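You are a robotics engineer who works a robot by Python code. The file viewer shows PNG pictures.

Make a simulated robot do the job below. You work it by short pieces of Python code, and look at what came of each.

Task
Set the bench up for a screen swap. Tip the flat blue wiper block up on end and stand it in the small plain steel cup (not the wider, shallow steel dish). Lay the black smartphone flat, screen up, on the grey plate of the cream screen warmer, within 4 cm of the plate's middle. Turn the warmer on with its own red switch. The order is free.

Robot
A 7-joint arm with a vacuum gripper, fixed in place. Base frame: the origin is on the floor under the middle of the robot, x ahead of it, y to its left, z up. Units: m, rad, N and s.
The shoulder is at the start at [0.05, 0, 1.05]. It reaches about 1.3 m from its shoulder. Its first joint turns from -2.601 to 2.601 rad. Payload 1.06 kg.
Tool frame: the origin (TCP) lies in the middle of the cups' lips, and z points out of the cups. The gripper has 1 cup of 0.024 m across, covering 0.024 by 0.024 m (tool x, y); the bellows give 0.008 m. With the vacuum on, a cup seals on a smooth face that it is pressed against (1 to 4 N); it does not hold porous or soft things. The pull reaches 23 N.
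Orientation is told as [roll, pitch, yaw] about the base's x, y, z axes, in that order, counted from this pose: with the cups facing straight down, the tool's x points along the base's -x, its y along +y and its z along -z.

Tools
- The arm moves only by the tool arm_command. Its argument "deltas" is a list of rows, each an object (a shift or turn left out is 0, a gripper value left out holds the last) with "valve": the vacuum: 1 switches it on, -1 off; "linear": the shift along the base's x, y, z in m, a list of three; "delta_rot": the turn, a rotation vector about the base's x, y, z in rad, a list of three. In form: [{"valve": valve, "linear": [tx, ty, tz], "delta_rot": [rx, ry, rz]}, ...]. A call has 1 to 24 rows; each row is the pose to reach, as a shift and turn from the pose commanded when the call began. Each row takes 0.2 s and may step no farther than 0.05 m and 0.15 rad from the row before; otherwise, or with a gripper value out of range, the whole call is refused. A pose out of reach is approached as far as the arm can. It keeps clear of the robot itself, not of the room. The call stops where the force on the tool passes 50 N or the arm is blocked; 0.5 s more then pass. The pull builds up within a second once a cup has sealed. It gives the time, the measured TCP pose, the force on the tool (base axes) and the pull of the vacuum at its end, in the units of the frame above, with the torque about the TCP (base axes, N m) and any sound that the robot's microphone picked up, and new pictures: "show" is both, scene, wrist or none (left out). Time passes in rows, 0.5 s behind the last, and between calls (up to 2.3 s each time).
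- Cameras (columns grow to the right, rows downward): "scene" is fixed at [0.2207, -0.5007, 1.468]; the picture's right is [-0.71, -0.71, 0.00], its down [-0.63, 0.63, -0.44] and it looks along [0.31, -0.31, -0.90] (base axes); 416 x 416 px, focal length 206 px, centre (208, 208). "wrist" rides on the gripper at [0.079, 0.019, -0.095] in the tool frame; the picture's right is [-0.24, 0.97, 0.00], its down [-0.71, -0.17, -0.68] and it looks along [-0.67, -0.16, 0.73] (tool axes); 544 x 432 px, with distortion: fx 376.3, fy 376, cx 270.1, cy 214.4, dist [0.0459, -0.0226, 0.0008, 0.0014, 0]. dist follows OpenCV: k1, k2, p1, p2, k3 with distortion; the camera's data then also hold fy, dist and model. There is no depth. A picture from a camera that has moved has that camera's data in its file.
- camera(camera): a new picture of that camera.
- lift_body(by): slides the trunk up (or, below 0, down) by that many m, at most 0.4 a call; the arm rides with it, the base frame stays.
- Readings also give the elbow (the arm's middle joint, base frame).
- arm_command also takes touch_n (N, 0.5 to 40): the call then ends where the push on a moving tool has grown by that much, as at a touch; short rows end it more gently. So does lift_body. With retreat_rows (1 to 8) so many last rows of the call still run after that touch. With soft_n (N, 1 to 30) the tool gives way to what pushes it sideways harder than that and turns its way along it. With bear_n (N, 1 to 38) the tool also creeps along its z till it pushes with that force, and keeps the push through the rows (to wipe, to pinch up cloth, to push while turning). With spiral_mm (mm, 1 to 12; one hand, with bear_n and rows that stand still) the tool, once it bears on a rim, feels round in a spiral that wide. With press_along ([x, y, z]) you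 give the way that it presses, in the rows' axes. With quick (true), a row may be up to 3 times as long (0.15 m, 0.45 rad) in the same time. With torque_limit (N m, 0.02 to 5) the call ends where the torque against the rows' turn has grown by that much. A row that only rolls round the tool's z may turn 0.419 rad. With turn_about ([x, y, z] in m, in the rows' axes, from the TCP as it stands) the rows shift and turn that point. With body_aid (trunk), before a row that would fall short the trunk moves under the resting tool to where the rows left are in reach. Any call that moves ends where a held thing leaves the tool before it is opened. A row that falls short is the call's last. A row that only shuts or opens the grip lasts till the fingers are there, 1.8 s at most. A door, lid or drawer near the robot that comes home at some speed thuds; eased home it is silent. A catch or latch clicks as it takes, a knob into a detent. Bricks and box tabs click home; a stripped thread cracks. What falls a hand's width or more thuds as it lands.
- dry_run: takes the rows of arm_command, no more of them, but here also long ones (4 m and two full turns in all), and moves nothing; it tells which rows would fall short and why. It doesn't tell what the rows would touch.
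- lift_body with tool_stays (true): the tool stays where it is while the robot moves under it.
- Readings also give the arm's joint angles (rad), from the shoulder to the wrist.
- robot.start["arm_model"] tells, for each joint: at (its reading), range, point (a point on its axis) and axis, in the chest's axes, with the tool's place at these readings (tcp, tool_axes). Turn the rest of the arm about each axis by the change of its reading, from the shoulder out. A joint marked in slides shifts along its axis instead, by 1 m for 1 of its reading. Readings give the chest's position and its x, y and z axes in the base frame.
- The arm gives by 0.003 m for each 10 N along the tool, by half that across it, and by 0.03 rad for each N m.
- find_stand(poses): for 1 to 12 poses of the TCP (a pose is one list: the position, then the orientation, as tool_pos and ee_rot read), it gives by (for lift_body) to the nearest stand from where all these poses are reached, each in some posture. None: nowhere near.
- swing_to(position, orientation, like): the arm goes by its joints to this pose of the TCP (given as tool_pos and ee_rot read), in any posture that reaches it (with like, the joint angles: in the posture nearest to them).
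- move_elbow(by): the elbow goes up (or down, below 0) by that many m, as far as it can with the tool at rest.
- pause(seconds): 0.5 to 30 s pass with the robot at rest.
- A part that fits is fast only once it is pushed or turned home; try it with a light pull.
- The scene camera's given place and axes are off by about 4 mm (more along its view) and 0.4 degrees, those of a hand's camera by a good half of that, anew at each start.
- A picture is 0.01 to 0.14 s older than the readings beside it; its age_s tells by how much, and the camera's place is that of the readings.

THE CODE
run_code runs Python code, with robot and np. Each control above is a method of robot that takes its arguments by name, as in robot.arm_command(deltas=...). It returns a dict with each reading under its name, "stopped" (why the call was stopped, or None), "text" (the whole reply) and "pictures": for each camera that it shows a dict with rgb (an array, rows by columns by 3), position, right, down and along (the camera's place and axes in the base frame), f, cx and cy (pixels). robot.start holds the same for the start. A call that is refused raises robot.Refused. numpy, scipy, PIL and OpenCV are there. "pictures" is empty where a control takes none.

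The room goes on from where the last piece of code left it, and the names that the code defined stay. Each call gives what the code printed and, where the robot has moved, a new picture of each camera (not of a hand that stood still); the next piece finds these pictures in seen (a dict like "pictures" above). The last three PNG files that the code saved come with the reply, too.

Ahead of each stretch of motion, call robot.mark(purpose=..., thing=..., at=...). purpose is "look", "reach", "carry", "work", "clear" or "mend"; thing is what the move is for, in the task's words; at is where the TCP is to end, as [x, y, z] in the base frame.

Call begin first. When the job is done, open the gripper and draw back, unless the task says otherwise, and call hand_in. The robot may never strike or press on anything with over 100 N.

Request:
begin()

```text
The code runs in /workdir/runs/start0.
time: 0.0
tool_pos: [0.4508, -0.4906, 1.082]
ee_rot: [0.0, 0.0, 0.001]
wrist_force: [-0.8, -0.1, 0.1]
ft_torque: [0.0, 0.0, 0.04]
pull: 0.2
joint angles: [0.885, 1.911, 0.096, 0.096, 0.0, -1.911, -0.885]
elbow: [0.3877, -0.4201, 1.2403]
trunk travel left (down, up): [-0.545, 0.165]
chest position: [-0.0002, -0.001, 1.0495]
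chest axes: [[1.0, -0.0004, 0.0], [0.0004, 1.0, 0.0], [0.0, 0.0, 1.0]]
at 0 s; pictures: scene, wrist
```

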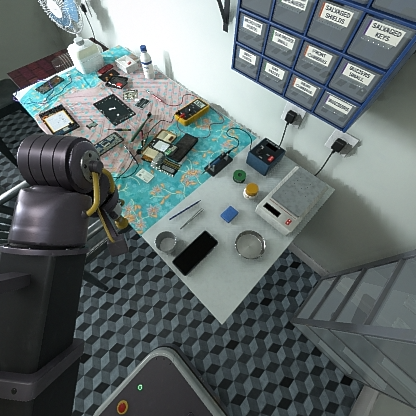

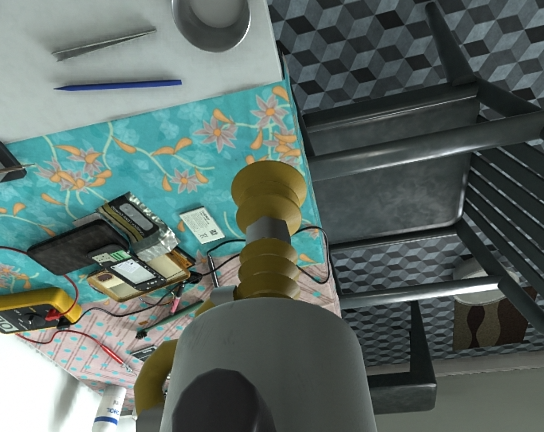

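```python
from PIL import Image
import cv2
s=robot.start
print({k:v for k,v in s.items() if k not in('pictures','text')})
for n,p in s['pictures'].items():
    print(n,{k:v for k,v in p.items() if k!='rgb'})
def crop(p,box,sc,name):
    im=Image.fromarray(p['rgb'] if isinstance(p,dict) else p).crop(box)
    im=im.resize((im.width*sc,im.height*sc),Image.BICUBIC); im.save(name)
S0=s['pictures']['scene'];W0=s['pictures']['wrist']
crop(S0,(130,130,350,340),5,'a.png')
crop(W0,(0,0,544,432),2,'b.png')
```

```text
{'stopped': None, 'time': 0.0, 'tool_pos': [0.4508, -0.4906, 1.082], 'ee_rot': [0.0, 0.0, 0.001], 'wrist_force': [-0.8, -0.1, 0.1], 'ft_torque': [0.0, 0.0, 0.04], 'pull': 0.2, 'joint angles': [0.885, 1.911, 0.096, 0.096, 0.0, -1.911, -0.885], 'elbow': [0.3877, -0.4201, 1.2403], 'trunk travel left (down, up)': [-0.545, 0.165], 'chest position': [-0.0002, -0.001, 1.0495], 'chest axes': [[1.0, -0.0004, 0.0], [0.0004, 1.0, 0.0], [0.0, 0.0, 1.0]], 'arm_model': {'at': [0.88558, 1.91061, 0.09634, 0.09634, -0.00017, -1.91061, -0.88541], 'range': [[-2.56563, 2.56563], [0.66323, 2.40855], [0.0, 0.31416], [0.0, 0.31416], [-2.86234, 2.86234], [-2.00713, 2.00713], [-3.00197, 3.00197]], 'point': [[0.05, 0.0, -0.1299], [0.05, 0.0, 0.0001], [0.3223, -0.333, 0.1522], [0.3916, -0.4179, 0.1909], [0.3916, -0.4179, 0.1909], [0.4513, -0.4909, 0.2243], [0.4513, -0.4909, 0.1593]], 'axis': [[0.0, 0.0, -1.0], [-0.7742, -0.6329, 0.0], [0.5967, -0.7299, 0.3333], [0.5967, -0.7299, 0.3333], [0.5967, -0.7299, 0.3333], [-0.7743, -0.6329, 0.0002], [-0.0001, -0.0001, -1.0]], 'slides': [False, False, True, True, False, False, False], 'tcp': [0.4513, -0.4909, 0.0313], 'tool_axes': [[-1.0, 0.0002, 0.0001], [0.0002, 1.0, -0.0001], [-0.0001, -0.0001, -1.0]]}}
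scene {'position': array([ 0.2207, -0.5007,  1.468 ]), 'right': array([-0.7071, -0.7071,  0.    ]), 'down': array([-0.6348,  0.6348, -0.4406]), 'along': array([ 0.3115, -0.3116, -0.8977]), 'f': 205.5, 'cx': 208.0, 'cy': 208.0, 'age_s': 0.049}
wrist {'position': array([ 0.3712, -0.4731,  1.1772]), 'right': array([2.359e-01, 9.718e-01, 1.000e-04]), 'down': array([ 0.7086, -0.172 ,  0.6844]), 'along': array([ 0.6651, -0.1614, -0.7291]), 'f': 376.3, 'cx': 270.1, 'cy': 214.4, 'fy': 376.0, 'dist': array([ 0.0459, -0.0226,  0.0008,  0.0014,  0.    ]), 'model': 'radial', 'age_s': 0.045}
at 0 s; pictures: a.png, b.png
```

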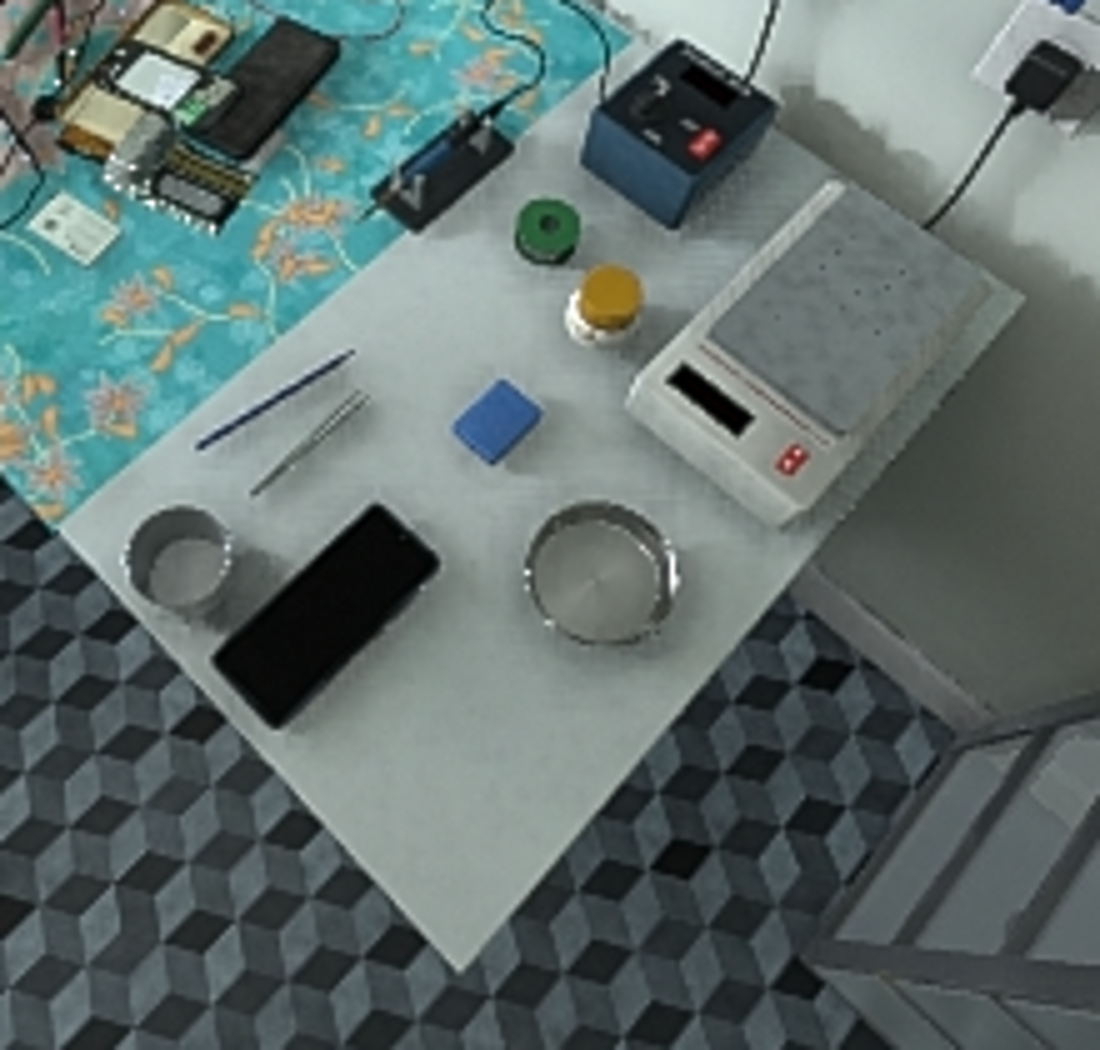

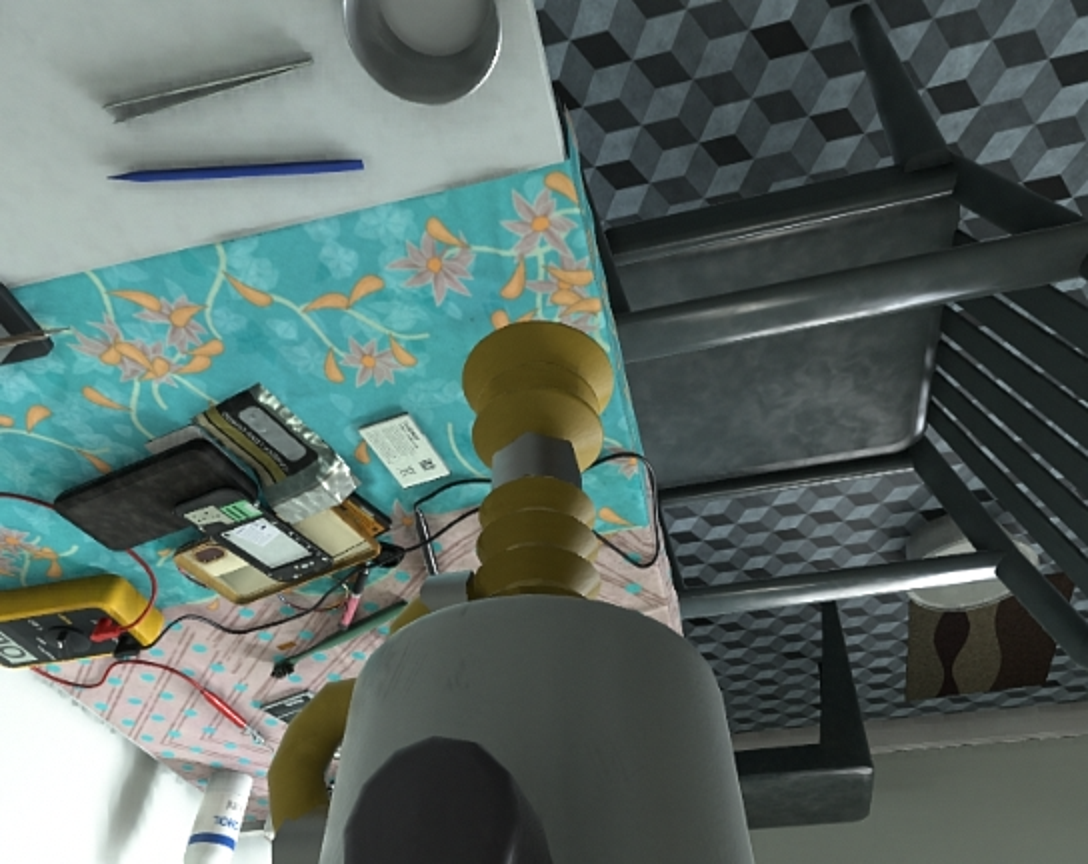

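```python
def ray(p,u,v):
    if 'dist' in p:
        K=np.array([[p['f'],0,p['cx']],[0,p['fy'],p['cy']],[0,0,1.]])
        x,y=cv2.undistortPoints(np.array([[[u,v]]],float),K,np.array(p['dist']))[0,0]
    else:
        x,y=(u-p['cx'])/p['f'],(v-p['cy'])/p['f']
    d=np.array(p['along'])+x*np.array(p['right'])+y*np.array(p['down'])
    return np.array(p['position']),d/np.linalg.norm(d)
def onz(p,u,v,z):
    o,d=ray(p,u,v); return o+d*(z-o[2])/d[2]
def tri(*rs):
    A=np.zeros((3,3));b=np.zeros(3)
    for o,d in rs:
        M=np.eye(3)-np.outer(d,d);A+=M;b+=M@o
    X=np.linalg.solve(A,b)
    return X,[round(float(np.linalg.norm(np.cross(X-o,d))),4) for o,d in rs]
def proj(p,X):
    X=np.atleast_2d(X)-np.array(p['position'])
    c=np.stack([X@np.array(p['right']),X@np.array(p['down']),X@np.array(p['along'])],1)
    if 'dist' in p:
        K=np.array([[p['f'],0,p['cx']],[0,p['fy'],p['cy']],[0,0,1.]])
        return cv2.projectPoints(c,np.zeros(3),np.zeros(3),K,np.array(p['dist']))[0][:,0]
    return np.stack([p['cx']+p['f']*c[:,0]/c[:,2],p['cy']+p['f']*c[:,1]/c[:,2]],1)
np.set_printoptions(precision=4,suppress=True)
sc=lambda u,v:(130+u/5-.5,130+v/5-.5)
wc=lambda u,v:(u/2-.5,v/2-.5)
for a,b in [((197,447),(362,164)),((355,351),(108,178)),((251,494),(311,62)),((58,527),(567,160)),((115,400),(433,264)),((73,229),(404,451))]:
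    print(tri(ray(S0,*sc(*a)),ray(W0,*wc(*b))))
ims=[robot.camera(camera='scene')['pictures']['scene']['rgb'].astype(float) for i in range(8)]
Sa=dict(S0);Sa['rgb']=np.mean(ims,0).astype(np.uint8)
crop(Sa,(145,195,245,285),10,'a.png')
crop(Sa,(245,155,345,245),10,'b.png')
crop(Sa,(0,0,416,416),3,'c.png')
```

```text
(array([ 0.5137, -0.6024,  0.8044]), [0.004, 0.004])
(array([ 0.4929, -0.7362,  0.7979]), [0.004, 0.004])
(array([ 0.4615, -0.6055,  0.806 ]), [0.003, 0.003])
(array([ 0.52  , -0.498 ,  0.8386]), [0.0029, 0.0029])
(array([ 0.5781, -0.5849,  0.8079]), [0.0065, 0.0065])
(array([ 0.7364, -0.6625,  0.7827]), [0.007, 0.007])
at 0 s; pictures: a.png, b.png, c.png
```

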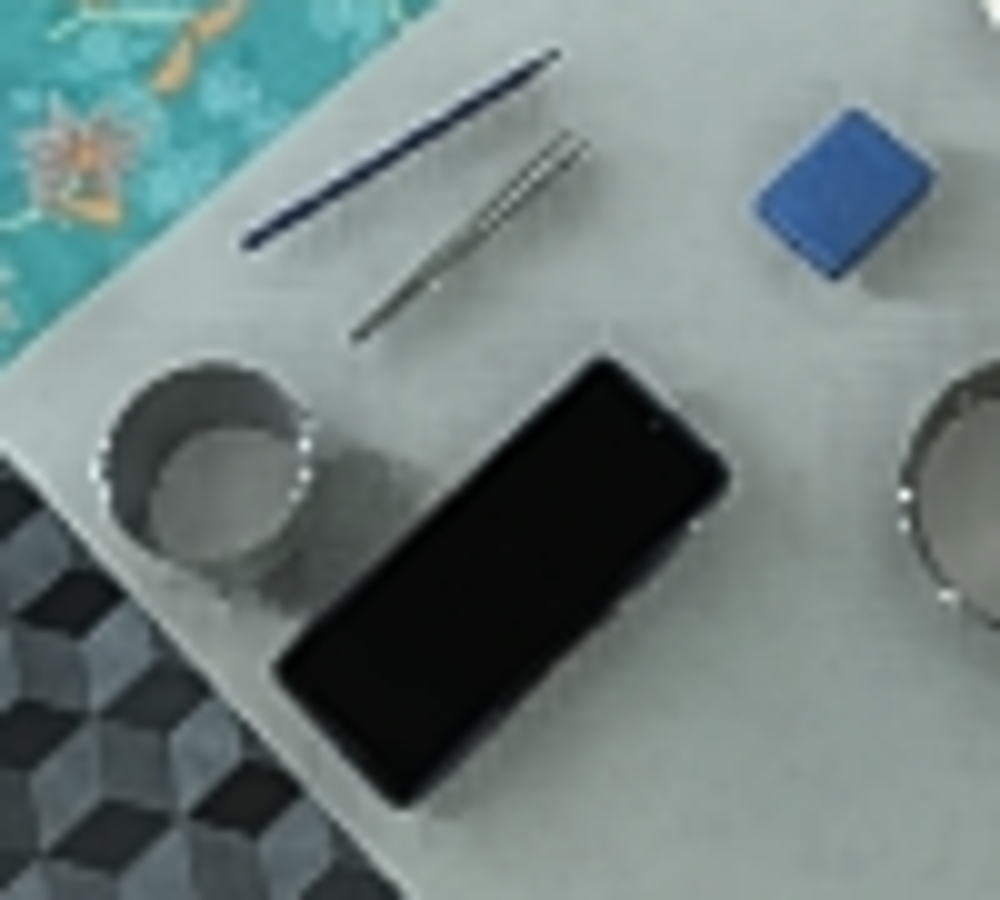

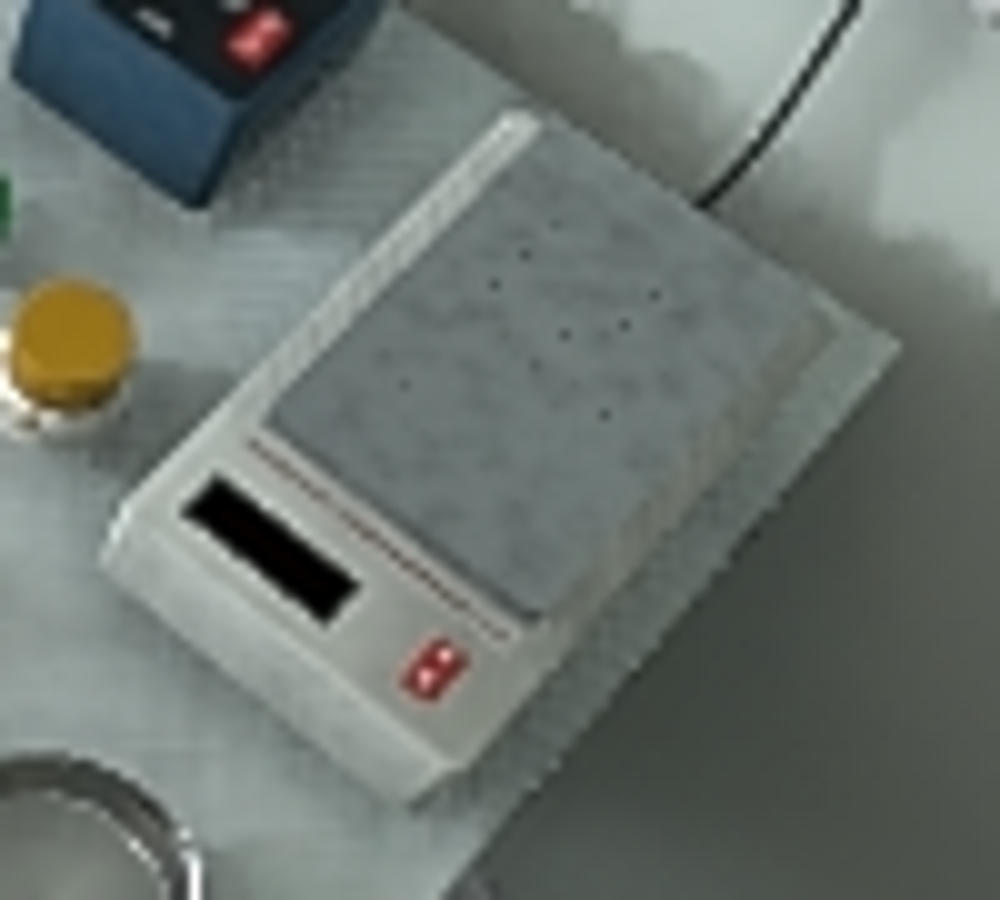

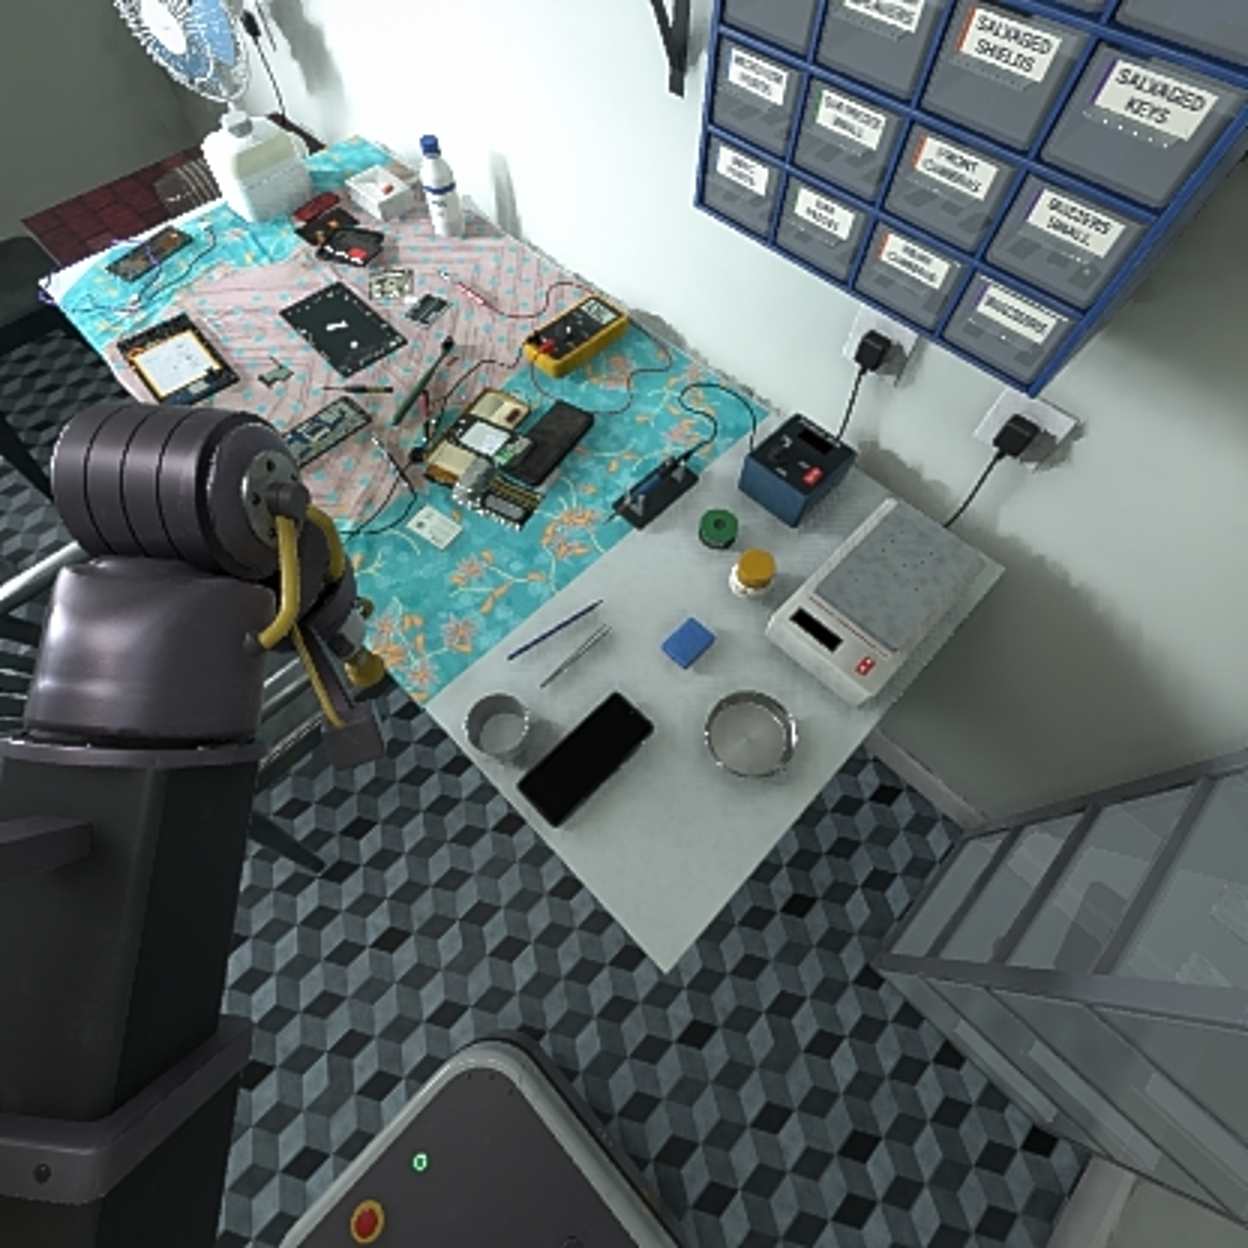

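```python
A=lambda u,v:(145+u/10-.5,195+v/10-.5)
B=lambda u,v:(245+u/10-.5,155+v/10-.5)
C=lambda u,v:(u/3-.5,v/3-.5)
def show(n,f,pts,z):
    P=np.array([onz(S0,*f(*q),z) for q in pts]);print(n,z,'\n',P[:,:2],'mean',P.mean(0),'sides',np.linalg.norm(P-np.roll(P,-1,0),axis=1))
show('block',A,[(752,207),(855,102),(940,175),(835,280)],.812)
show('phone',A,[(268,672),(602,348),(738,475),(402,815)],.808)
show('cup rim',A,[(100,472),(210,360),(310,465),(200,577)],.85)
show('cup bottom',A,[(148,510),(240,427)],.802)
show('plate',B,[(268,425),(545,125),(822,305),(535,615)],.86)
show('switch',B,[(400,685),(443,636),(470,655),(430,705)],.85)
show('warmer top',B,[(115,520),(510,108),(838,315),(455,762)],.85)
show('warmer bottom',B,[(100,570),(410,805)],.80)
show('table',C,[(425,707),(667,972),(1005,568)],.80)
show('dish',C,[(704,734),(750,691),(797,734),(750,778)],.825)
show('jar',C,[(756,567)],.85)
show('jar',C,[(750,582)],.80)
def topview(p,z,x0,x1,y0,y1,res,name):
    # image: up=-y, right=-x
    xs=np.arange(x1,x0,-res);ys=np.arange(y0,y1,res)
    X,Y=np.meshgrid(xs,ys);P=np.stack([X.ravel(),Y.ravel(),np.full(X.size,z)],1)
    uv=proj(p,P).reshape(*X.shape,2).astype(np.float32)
    im=cv2.remap(p['rgb'],uv[...,0],uv[...,1],cv2.INTER_CUBIC)
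    im=np.ascontiguousarray(im)
    st=0.05 if x1-x0>0.25 else 0.01
    for x in np.arange(np.ceil(x0/st)*st,x1,st):
        c=int(round((x1-x)/res));cv2.line(im,(c,0),(c,12),(255,255,0),1);cv2.putText(im,'%.2f'%x,(c-14,24),0,.35,(255,255,0))
    for y in np.arange(np.ceil(y0/st)*st,y1,st):
        r=int(round((y-y0)/res));cv2.line(im,(0,r),(12,r),(255,255,0),1);cv2.putText(im,'%.2f'%y,(14,r+4),0,.35,(255,255,0))
    Image.fromarray(im).save(name)
topview(Sa,.80,.05,.65,-1.25,-.45,.0008,'a.png')
crop(W0,(150,0,300,100),6,'b.png')
```

```text
block 0.812 
 [[ 0.3996 -0.7375]
 [ 0.4019 -0.7935]
 [ 0.3613 -0.7933]
 [ 0.3605 -0.7378]] mean [ 0.3808 -0.7655  0.812 ] sides [0.056  0.0406 0.0555 0.0391]
phone 0.808 
 [[ 0.3979 -0.5134]
 [ 0.4005 -0.6647]
 [ 0.337  -0.6653]
 [ 0.3356 -0.5142]] mean [ 0.3677 -0.5894  0.808 ] sides [0.1514 0.0635 0.1511 0.0623]
cup rim 0.85 
 [[ 0.4701 -0.5156]
 [ 0.4743 -0.5633]
 [ 0.4258 -0.5631]
 [ 0.4229 -0.5165]] mean [ 0.4483 -0.5396  0.85  ] sides [0.0479 0.0486 0.0467 0.0473]
cup bottom 0.802 
 [[ 0.468  -0.5199]
 [ 0.4684 -0.56  ]] mean [ 0.4682 -0.5399  0.802 ] sides [0.0401 0.0401]
plate 0.86 
 [[ 0.3095 -0.8926]
 [ 0.3146 -1.0648]
 [ 0.2022 -1.0676]
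 [ 0.2055 -0.8972]] mean [ 0.2579 -0.9806  0.86  ] sides [0.1723 0.1125 0.1705 0.1041]
switch 0.85 
 [[ 0.222  -0.8519]
 [ 0.2222 -0.8761]
 [ 0.2121 -0.8767]
 [ 0.2111 -0.8531]] mean [ 0.2168 -0.8645  0.85  ] sides [0.0241 0.0102 0.0237 0.011 ]
warmer top 0.85 
 [[ 0.325  -0.8333]
 [ 0.3298 -1.0715]
 [ 0.1956 -1.0773]
 [ 0.1941 -0.8426]] mean [ 0.2611 -0.9562  0.85  ] sides [0.2383 0.1343 0.2346 0.1313]
warmer bottom 0.8 
 [[ 0.3245 -0.8407]
 [ 0.1937 -0.8466]] mean [ 0.2591 -0.8437  0.8   ] sides [0.1309 0.1309]
table 0.8 
 [[ 0.5404 -0.4991]
 [ 0.1665 -0.5021]
 [ 0.1704 -1.1293]] mean [ 0.2924 -0.7102  0.8   ] sides [0.3739 0.6272 0.7308]
dish 0.825 
 [[ 0.2931 -0.6918]
 [ 0.2896 -0.7641]
 [ 0.2227 -0.7622]
 [ 0.2282 -0.6906]] mean [ 0.2584 -0.7272  0.825 ] sides [0.0724 0.0669 0.0717 0.0649]
jar 0.85 
 [[ 0.381  -0.8773]] mean [ 0.381  -0.8773  0.85  ] sides [0.]
jar 0.8 
 [[ 0.3853 -0.8855]] mean [ 0.3853 -0.8855  0.8   ] sides [0.]
at 0 s; pictures: a.png, b.png
```

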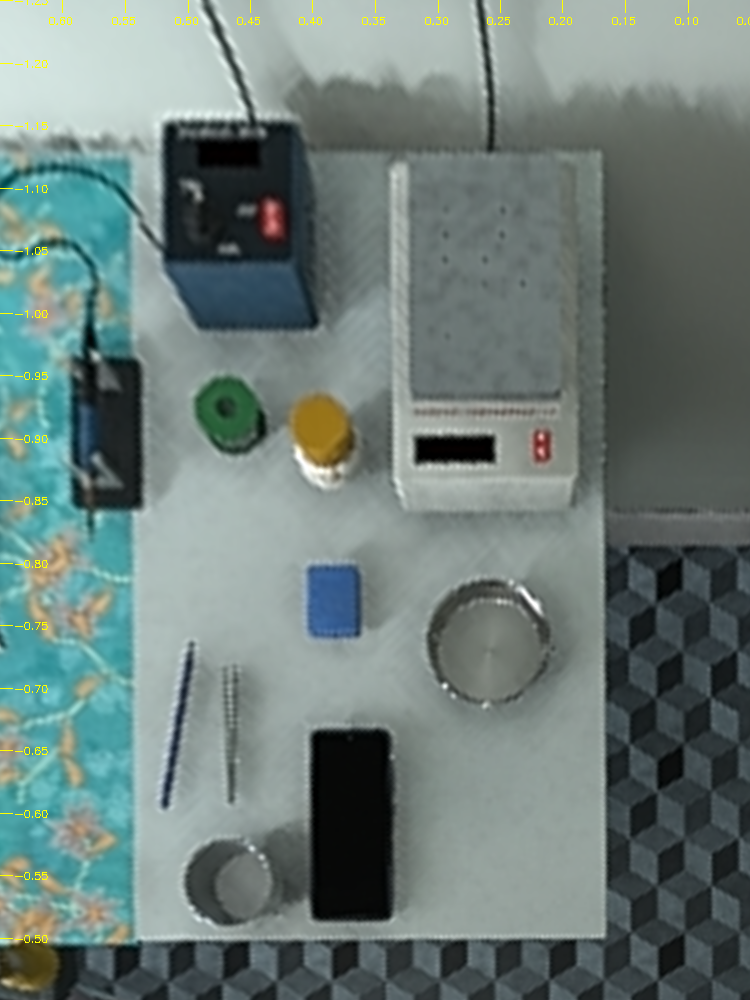

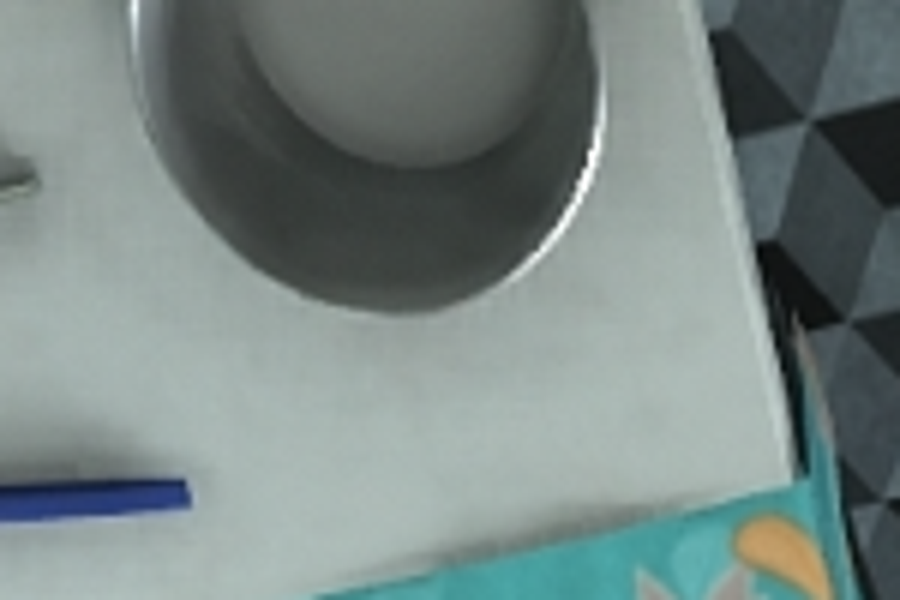

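```python
from scipy.spatial.transform import Rotation as Rot
R0=np.diag([-1.,1,-1])
st={'p':np.array(s['tool_pos']),'r':Rot.from_euler('xyz',s['ee_rot'])}
def rows_for(ps,rs=None,valve=None):
    out=[]
    for i,p in enumerate(ps):
        d={'linear':[float(x) for x in np.array(p)-st['p']]}
        if rs is not None: d['delta_rot']=[float(x) for x in (rs[i]*st['r'].inv()).as_rotvec()]
        if valve is not None: d['valve']=valve
        out.append(d)
    return out
I=Rot.identity();H=Rot.from_rotvec([-np.pi/2,0,0])
r=robot.dry_run(deltas=rows_for([(0.368,-.589,.81),(0.368,-.589,.92),(.258,-.98,.92),(.258,-.98,.865),(.217,-.865,.9),(.217,-.865,.85),(.381,-.78,.9),(.381,-.78,.81),(.381,-.75,.95),(.448,-.535,.95),(.448,-.535,.85)],[I]*9+[H,H]))
print(r['text'])
# gripper outline from the wrist picture
tcp=np.array(s['tool_pos'])
def prof(u,v):
    o,d=ray(W0,*wc(u,v)); a=np.array([0,0,1.]);n=np.cross(d,a);n/=np.linalg.norm(n)
    rad=(o-tcp)@n
    t=np.linalg.lstsq(np.stack([d,-a],1),tcp-o,rcond=None)[0]
    return round(rad,4),round(t[1],4)
for q in [(462,378),(613,378),(472,428),(603,428),(493,470),(580,470),(479,515),(593,515),(476,548),(596,548),(472,582),(600,582),(355,690),(720,690),(322,860),(752,860)]:
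    print(q,prof(*q))
print(proj(W0,tcp))
for z in (0,.45,.65,.8): print(z,onz(W0,430,5,z),onz(W0,310,160,z),onz(W0,540,120,z))
```

```text
every row is in reach
(462, 378) (np.float64(0.0151), np.float64(-0.0015))
(613, 378) (np.float64(-0.0104), np.float64(-0.0026))
(472, 428) (np.float64(0.0126), np.float64(0.0098))
(603, 428) (np.float64(-0.008), np.float64(0.009))
(493, 470) (np.float64(0.0089), np.float64(0.0179))
(580, 470) (np.float64(-0.004), np.float64(0.0175))
(479, 515) (np.float64(0.0105), np.float64(0.0269))
(593, 515) (np.float64(-0.0055), np.float64(0.0264))
(476, 548) (np.float64(0.0105), np.float64(0.0327))
(596, 548) (np.float64(-0.0056), np.float64(0.0322))
(472, 582) (np.float64(0.0107), np.float64(0.0381))
(600, 582) (np.float64(-0.0058), np.float64(0.0377))
(355, 690) (np.float64(0.0224), np.float64(0.0551))
(720, 690) (np.float64(-0.0182), np.float64(0.0544))
(322, 860) (np.float64(0.0224), np.float64(0.0714))
(752, 860) (np.float64(-0.0181), np.float64(0.071))
[[275.3973 197.157 ]]
0 [ 0.7712 -0.1124  0.    ] [ 1.2068 -0.521   0.    ] [1.2315 0.2659 0.    ]
0.45 [ 0.6183 -0.2503  0.45  ] [ 0.8874 -0.5027  0.45  ] [ 0.9026 -0.0166  0.45  ]
0.65 [ 0.5504 -0.3116  0.65  ] [ 0.7454 -0.4946  0.65  ] [ 0.7565 -0.1422  0.65  ]
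0.8 [ 0.4994 -0.3575  0.8   ] [ 0.6389 -0.4885  0.8   ] [ 0.6469 -0.2363  0.8   ]
at 0 s; pictures: scene, wrist
```

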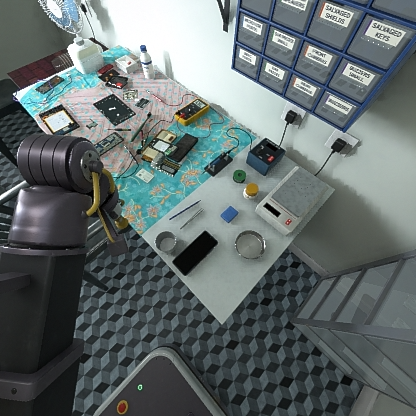

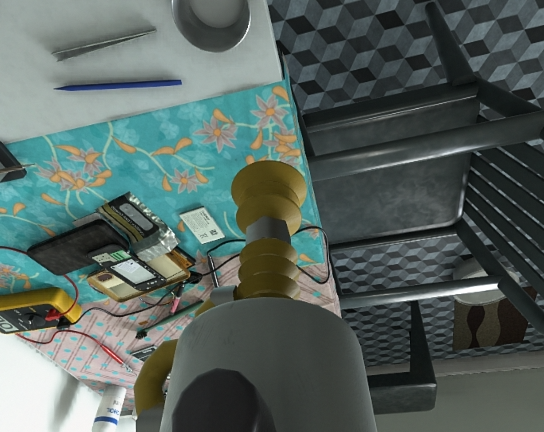

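```python
from scipy.interpolate import CubicSpline
from scipy.spatial.transform import Slerp
def ease(n):
    t=np.arange(1,n+1)/n; return 0.5-0.5*np.cos(np.pi*t)
def bez(ctrl,n):
    ctrl=np.array(ctrl,float);T=np.linspace(0,1,400)
    from math import comb
    k=len(ctrl)-1
    P=sum(comb(k,i)*(T**i*(1-T)**(k-i))[:,None]*ctrl[i] for i in range(k+1))
    L=np.r_[0,np.cumsum(np.linalg.norm(np.diff(P,axis=0),axis=1))]
    return np.stack([np.interp(ease(n)*L[-1],L,P[:,j]) for j in range(3)],1)
def run(ps,rs=None,valve=None,**kw):
    r=robot.arm_command(deltas=rows_for(ps,rs,valve),**kw)
    if r['stopped'] is None and 'bear_n' not in kw:
        st['p']=np.array(ps[-1],float)
        if rs is not None: st['r']=rs[-1]
    else:
        st['p']=np.array(r['tool_pos'])
    print(r['text']);return r
PH=np.array([0.368,-0.589,0.808])
robot.mark(purpose='reach',thing='black smartphone',at=PH.tolist())
r=run(bez([st['p'],(0.375,-0.58,1.0),(0.368,-0.589,0.89)],9))
```

```text
time: 2.4
tool_pos: [0.3674, -0.5877, 0.8905]
ee_rot: [0.0, 0.0, 0.001]
wrist_force: [-0.3, 0.3, -0.3]
ft_torque: [0.01, -0.01, -0.04]
pull: 0.2
joint angles: [1.077, 1.621, 0.094, 0.094, 0.0, -1.621, -1.077]
elbow: [0.321, -0.4985, 1.0826]
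joints allow a turn about the tool's z of: [4.014, -1.92]
trunk travel left (down, up): [-0.545, 0.165]
chest position: [-0.0002, -0.0009, 1.0495]
chest axes: [[1.0, 0.0, 0.0], [0.0, 1.0, 0.0], [0.0, 0.0, 1.0]]
at 2 s; pictures: scene, wrist
```

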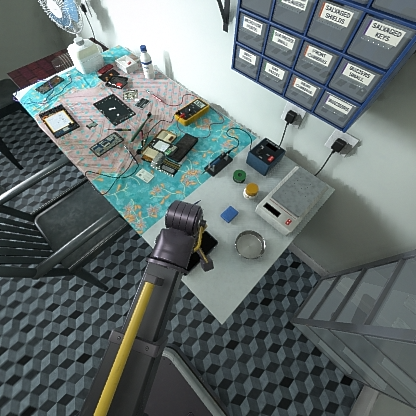

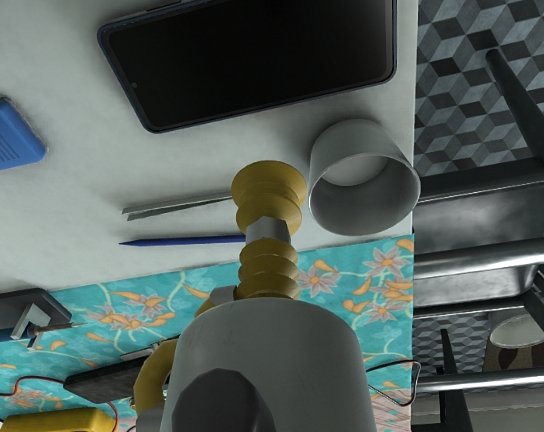

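```python
def avg(cam,n=6):
    ps=[robot.camera(camera=cam)['pictures'][cam] for i in range(n)]
    p=dict(ps[-1]);p['rgb']=np.mean([q['rgb'].astype(float) for q in ps],0).round().astype(np.uint8);return p
def gam(p,g=0.7):
    return (255*(p['rgb']/255.)**g).astype(np.uint8)
W1=avg('wrist');S1=avg('scene')
print({k:v for k,v in W1.items() if k!='rgb'})
crop(gam(W1),(295,105,435,245),7,'a.png')
crop(gam(W1),(0,0,544,432),2,'b.png')
crop(gam(W1),(0,80,80,180),8,'c.png')
```

```text
{'position': array([ 0.2876, -0.5689,  0.9884]), 'right': array([ 0.2371,  0.9715, -0.0005]), 'down': array([ 0.707 , -0.1722,  0.6858]), 'along': array([ 0.6662, -0.163 , -0.7277]), 'f': 376.3, 'cx': 270.1, 'cy': 214.4, 'fy': 376.0, 'dist': array([ 0.0459, -0.0226,  0.0008,  0.0014,  0.    ]), 'model': 'radial', 'age_s': 0.02}
at 2 s; pictures: a.png, b.png, c.png
```

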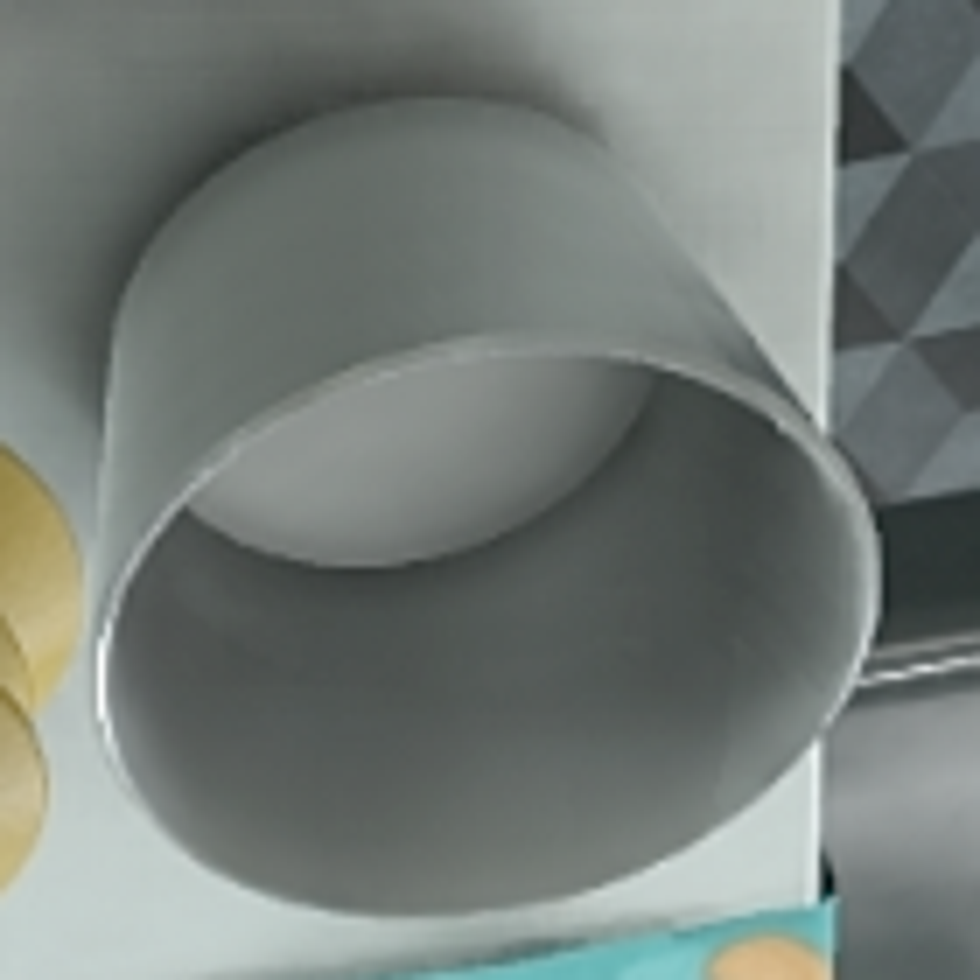

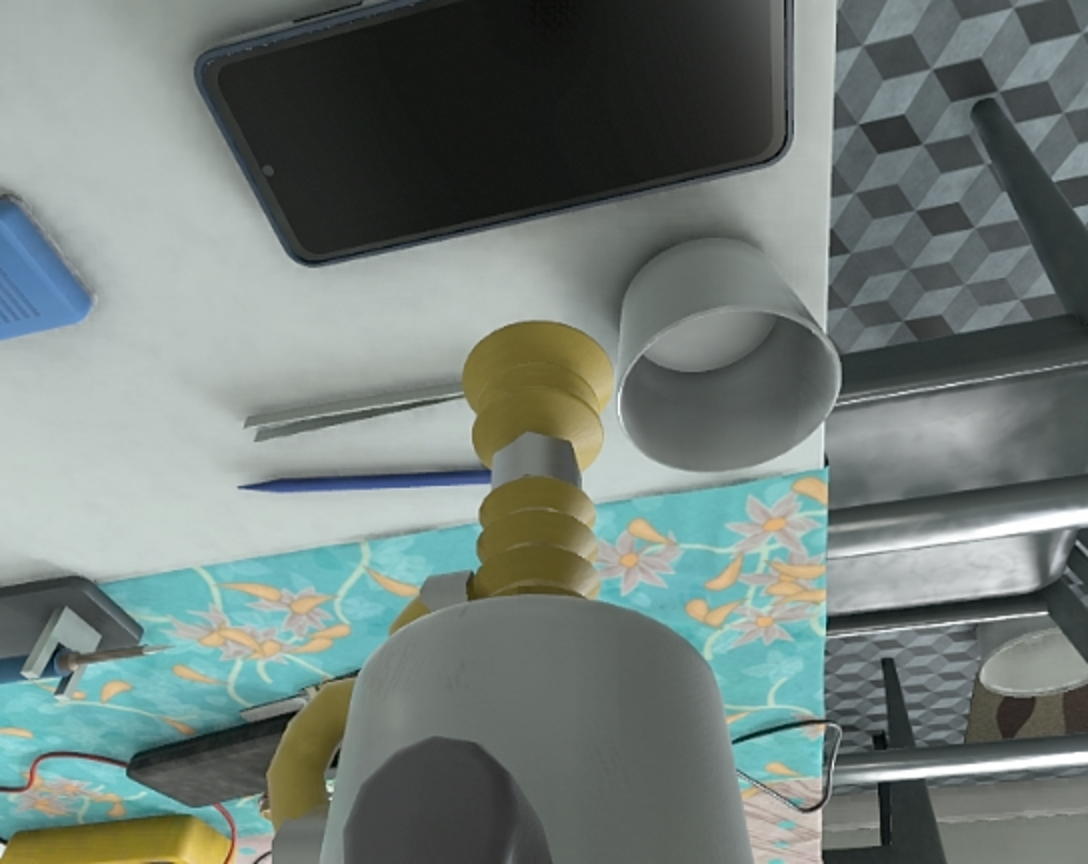

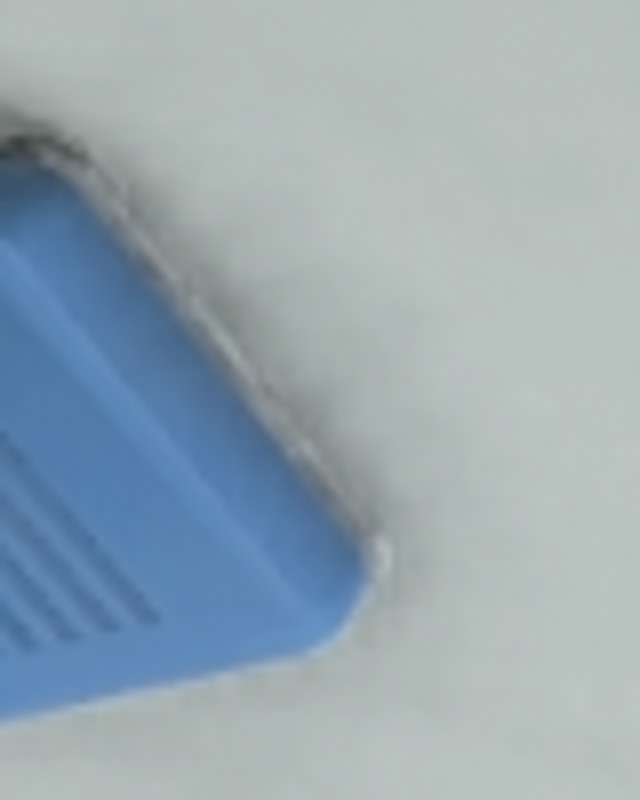

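```python
from scipy.optimize import least_squares
for a,b in [((108,178),(238,488)),((433,264),(629,560)),((540,223),(773,524)),((183,317),(310,602))]:
    print(tri(ray(W0,*wc(*a)),ray(W1,*wc(*b))))
for q in [(197,75),(290,255),(320,266),(770,167),(793,135),(793,5),(215,56),(400,6)]:
    print(q,onz(W1,*wc(*q),.808))
cc=lambda u,v:(295+u/7-.5,105+v/7-.5)
rim1=[cc(*q) for q in [(98,680),(125,570),(190,485),(300,402),(420,352),(530,338),(650,352),(770,400),(850,480),(880,580),(850,700),(740,820),(600,890),(430,917),(270,895),(150,820)]]
foot1=[cc(*q) for q in [(125,290),(170,215),(250,150),(350,108),(440,96),(520,105),(590,138)]]
floor1=[cc(*q) for q in [(190,512),(260,552),(360,567),(480,540),(580,470),(645,385)]]
c0=lambda u,v:(150+u/6-.5,v/6-.5)
rim0=[c0(*q) for q in [(128,20),(148,135),(220,245),(310,298),(400,313),(490,292),(565,230),(606,110)]]
def circ(p,pts,z):
    P=np.array([onz(p,*q,z)[:2] for q in pts])
    f=least_squares(lambda c:np.linalg.norm(P-c[:2],axis=1)-c[2],[*P.mean(0),.03]);return f.x,round(f.fun.std(),5)
for z in (.795,.80,.805): print('foot',z,circ(W1,foot1,z),'floor',circ(W1,floor1,z+.002))
for z in (.835,.84,.845,.85,.855): print('rim',z,circ(W1,rim1,z),circ(W0,rim0,z))
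```

```text
(array([ 0.5015, -0.762 ,  0.7576]), [0.0003, 0.0003])
(array([ 0.5989, -0.5992,  0.7558]), [0.0001, 0.0001])
(array([ 0.5886, -0.5272,  0.7541]), [0.0007, 0.0007])
(array([ 0.6005, -0.7766,  0.7517]), [0.0008, 0.0008])
(197, 75) [ 0.3272 -0.6588  0.808 ]
(290, 255) [ 0.3739 -0.6597  0.808 ]
(320, 266) [ 0.3789 -0.6533  0.808 ]
(770, 167) [ 0.3796 -0.5336  0.808 ]
(793, 135) [ 0.3729 -0.5281  0.808 ]
(793, 5) [ 0.3446 -0.5279  0.808 ]
(215, 56) [ 0.3245 -0.6527  0.808 ]
(400, 6) [ 0.3247 -0.6092  0.808 ]
foot 0.795 (array([ 0.4273, -0.5525,  0.0246]), np.float64(7e-05)) floor (array([ 0.427 , -0.5532,  0.0227]), np.float64(0.00021))
foot 0.8 (array([ 0.4237, -0.5529,  0.0239]), np.float64(7e-05)) floor (array([ 0.4233, -0.5536,  0.0221]), np.float64(0.00021))
foot 0.805 (array([ 0.4201, -0.5534,  0.0233]), np.float64(7e-05)) floor (array([ 0.4197, -0.554 ,  0.0215]), np.float64(0.0002))
rim 0.835 (array([ 0.4285, -0.552 ,  0.0292]), np.float64(0.00021)) (array([ 0.4489, -0.542 ,  0.0327]), np.float64(0.0003))
rim 0.84 (array([ 0.4239, -0.5526,  0.0282]), np.float64(0.0002)) (array([ 0.4478, -0.541 ,  0.0322]), np.float64(0.00029))
rim 0.845 (array([ 0.4193, -0.5531,  0.0273]), np.float64(0.0002)) (array([ 0.4467, -0.54  ,  0.0317]), np.float64(0.00029))
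rim 0.85 (array([ 0.4147, -0.5537,  0.0263]), np.float64(0.00019)) (array([ 0.4455, -0.539 ,  0.0313]), np.float64(0.00028))
rim 0.855 (array([ 0.4101, -0.5542,  0.0254]), np.float64(0.00018)) (array([ 0.4444, -0.538 ,  0.0308]), np.float64(0.00028))
at 2 s; pictures: none, as the robot has not moved
```

```python
for z in (.75,.755,.76): print('foot',z,circ(W1,foot1,z),'floor',circ(W1,floor1,z+.002))
rimS=[A(*q) for q in [(100,472),(210,360),(310,465),(200,577)]]
for z in (.795,.80,.805,.81): print('rim',z,circ(W1,rim1,z),circ(W0,rim0,z),circ(S0,rimS,z))
for q in [(197,75),(290,255),(320,266),(770,167),(793,135),(793,5),(215,56),(400,6)]:
    print(q,onz(W1,*wc(*q),.762))
show('phone',A,[(268,672),(602,348),(738,475),(402,815)],.762)
show('block',A,[(752,207),(855,102),(940,175),(835,280)],.765)
topview(Sa,.754,.3,.8,-.95,-.45,.0006,'a.png')
topview(W0,.754,.3,.8,-.95,-.45,.0006,'b.png')
topview(W1,.754,.3,.8,-.95,-.45,.0006,'c.png')
```

```text
foot 0.75 (array([ 0.4598, -0.5487,  0.0303]), np.float64(9e-05)) floor (array([ 0.4598, -0.5495,  0.028 ]), np.float64(0.00026))
foot 0.755 (array([ 0.4562, -0.5491,  0.0297]), np.float64(9e-05)) floor (array([ 0.4561, -0.5499,  0.0274]), np.float64(0.00026))
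foot 0.76 (array([ 0.4526, -0.5496,  0.029 ]), np.float64(9e-05)) floor (array([ 0.4525, -0.5503,  0.0268]), np.float64(0.00025))
rim 0.795 (array([ 0.4653, -0.5476,  0.0368]), np.float64(0.00027)) (array([ 0.458 , -0.55  ,  0.0365]), np.float64(0.00033)) (array([ 0.4689, -0.5435,  0.0366]), np.float64(0.00125))
rim 0.8 (array([ 0.4607, -0.5481,  0.0359]), np.float64(0.00026)) (array([ 0.4569, -0.549 ,  0.036 ]), np.float64(0.00033)) (array([ 0.467 , -0.5431,  0.0364]), np.float64(0.00124))
rim 0.805 (array([ 0.4561, -0.5487,  0.0349]), np.float64(0.00025)) (array([ 0.4558, -0.548 ,  0.0356]), np.float64(0.00032)) (array([ 0.4652, -0.5428,  0.0361]), np.float64(0.00123))
rim 0.81 (array([ 0.4515, -0.5493,  0.034 ]), np.float64(0.00024)) (array([ 0.4546, -0.547 ,  0.0351]), np.float64(0.00032)) (array([ 0.4633, -0.5425,  0.0358]), np.float64(0.00122))
(197, 75) [ 0.3373 -0.6817  0.762 ]
(290, 255) [ 0.3959 -0.6828  0.762 ]
(320, 266) [ 0.4022 -0.6748  0.762 ]
(770, 167) [ 0.4031 -0.5246  0.762 ]
(793, 135) [ 0.3947 -0.5176  0.762 ]
(793, 5) [ 0.3591 -0.5174  0.762 ]
(215, 56) [ 0.3339 -0.6741  0.762 ]
(400, 6) [ 0.3341 -0.6194  0.762 ]
phone 0.762 
 [[ 0.4102 -0.5142]
 [ 0.4131 -0.6762]
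 [ 0.3451 -0.6767]
 [ 0.3436 -0.5152]] mean [ 0.378  -0.5956  0.762 ] sides [0.1619 0.068  0.1616 0.0667]
block 0.765 
 [[ 0.4124 -0.7545]
 [ 0.4149 -0.8145]
 [ 0.3713 -0.8142]
 [ 0.3705 -0.7547]] mean [ 0.3923 -0.7845  0.765 ] sides [0.06   0.0435 0.0595 0.0419]
at 2 s; pictures: a.png, b.png, c.png
```

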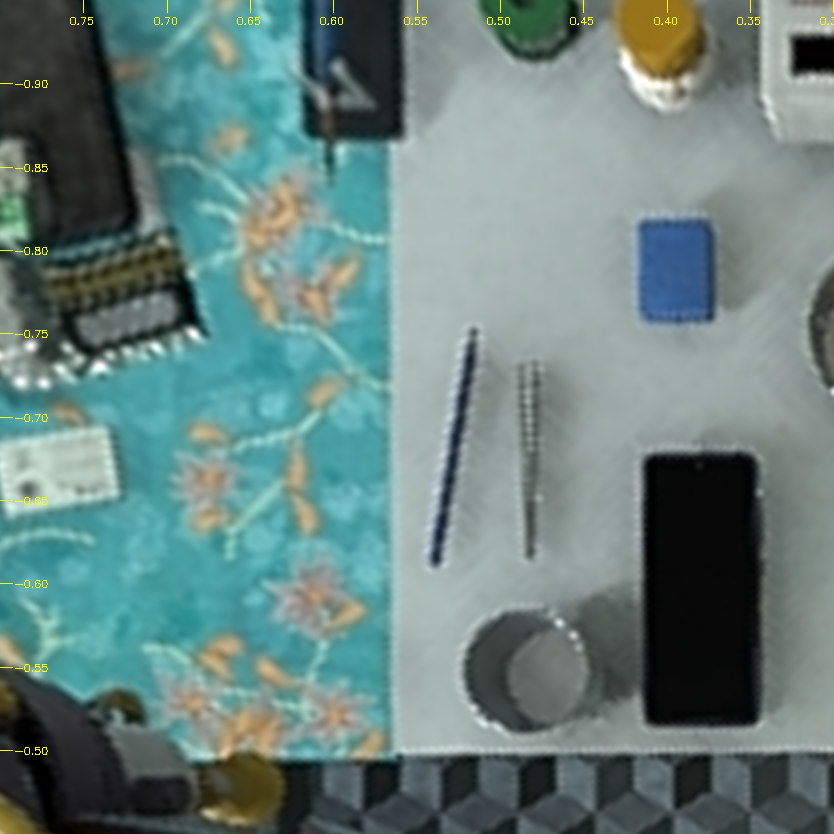

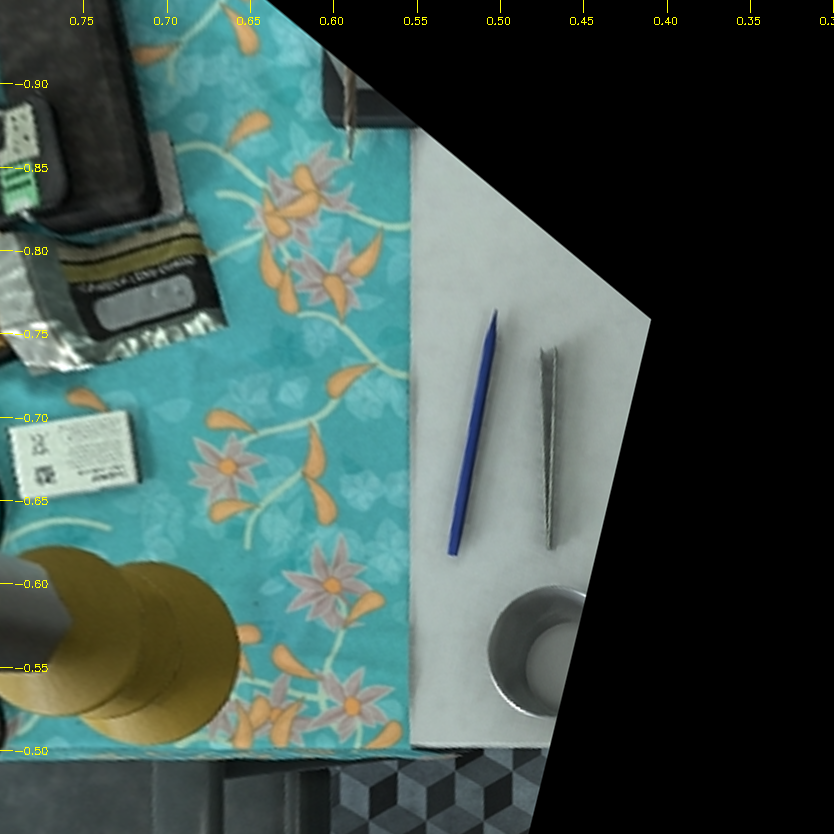

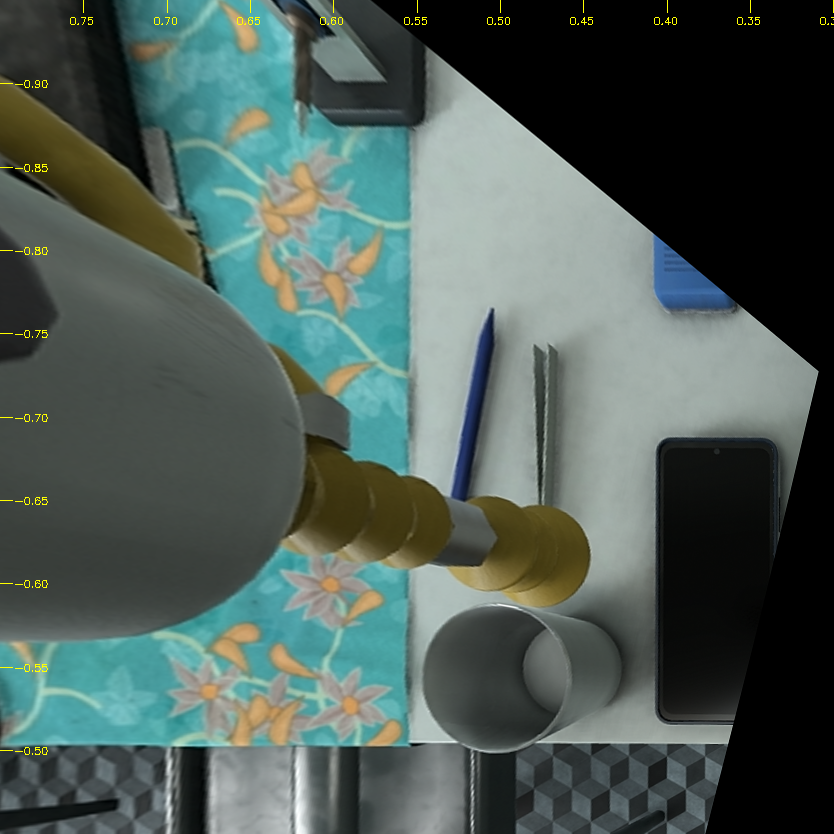

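```python
PH=np.array([0.371,-0.598,0.762])
robot.mark(purpose='reach',thing='black smartphone',at=PH.tolist())
r=run(bez([st['p'],(0.371,-0.598,0.84),(0.371,-0.598,0.778)],5))
def line(a,b,n): return np.array(a)+(np.array(b)-np.array(a))*(np.arange(1,n+1)/n)[:,None]
r=run(line(st['p'],(0.371,-0.598,0.750),9),valve=1,touch_n=2.5)
```

```text
time: 3.7
tool_pos: [0.3698, -0.597, 0.7772]
ee_rot: [0.0, 0.0, 0.001]
wrist_force: [0.8, 0.0, 0.2]
ft_torque: [0.0, 0.0, 0.0]
pull: 0.1
joint angles: [1.079, 1.454, 0.101, 0.101, 0.0, -1.454, -1.077]
elbow: [0.3214, -0.5085, 0.9809]
joints allow a turn about the tool's z of: [4.014, -1.92]
trunk travel left (down, up): [-0.545, 0.165]
chest position: [-0.0002, -0.001, 1.0495]
chest axes: [[1.0, 0.0, 0.0], [0.0, 1.0, 0.0001], [0.0, -0.0001, 1.0]]
time: 5.6
tool_pos: [0.3714, -0.5978, 0.761]
ee_rot: [0.0, 0.0, 0.001]
wrist_force: [0.4, -0.9, 0.5]
ft_torque: [-0.02, 0.0, -0.03]
pull: 23.2
joint angles: [1.077, 1.431, 0.103, 0.103, 0.0, -1.431, -1.077]
elbow: [0.3245, -0.5118, 0.9702]
joints allow a turn about the tool's z of: [4.014, -1.92]
trunk travel left (down, up): [-0.545, 0.165]
chest position: [-0.0002, -0.0009, 1.0494]
chest axes: [[1.0, 0.0, 0.0], [0.0, 1.0, 0.0], [0.0, 0.0, 1.0]]
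stopped in row 7: the force on the tool changed by as much as was asked; the commanded pose now lies on the row's line, as far along as the tool got
at 6 s; pictures: scene, wrist
```

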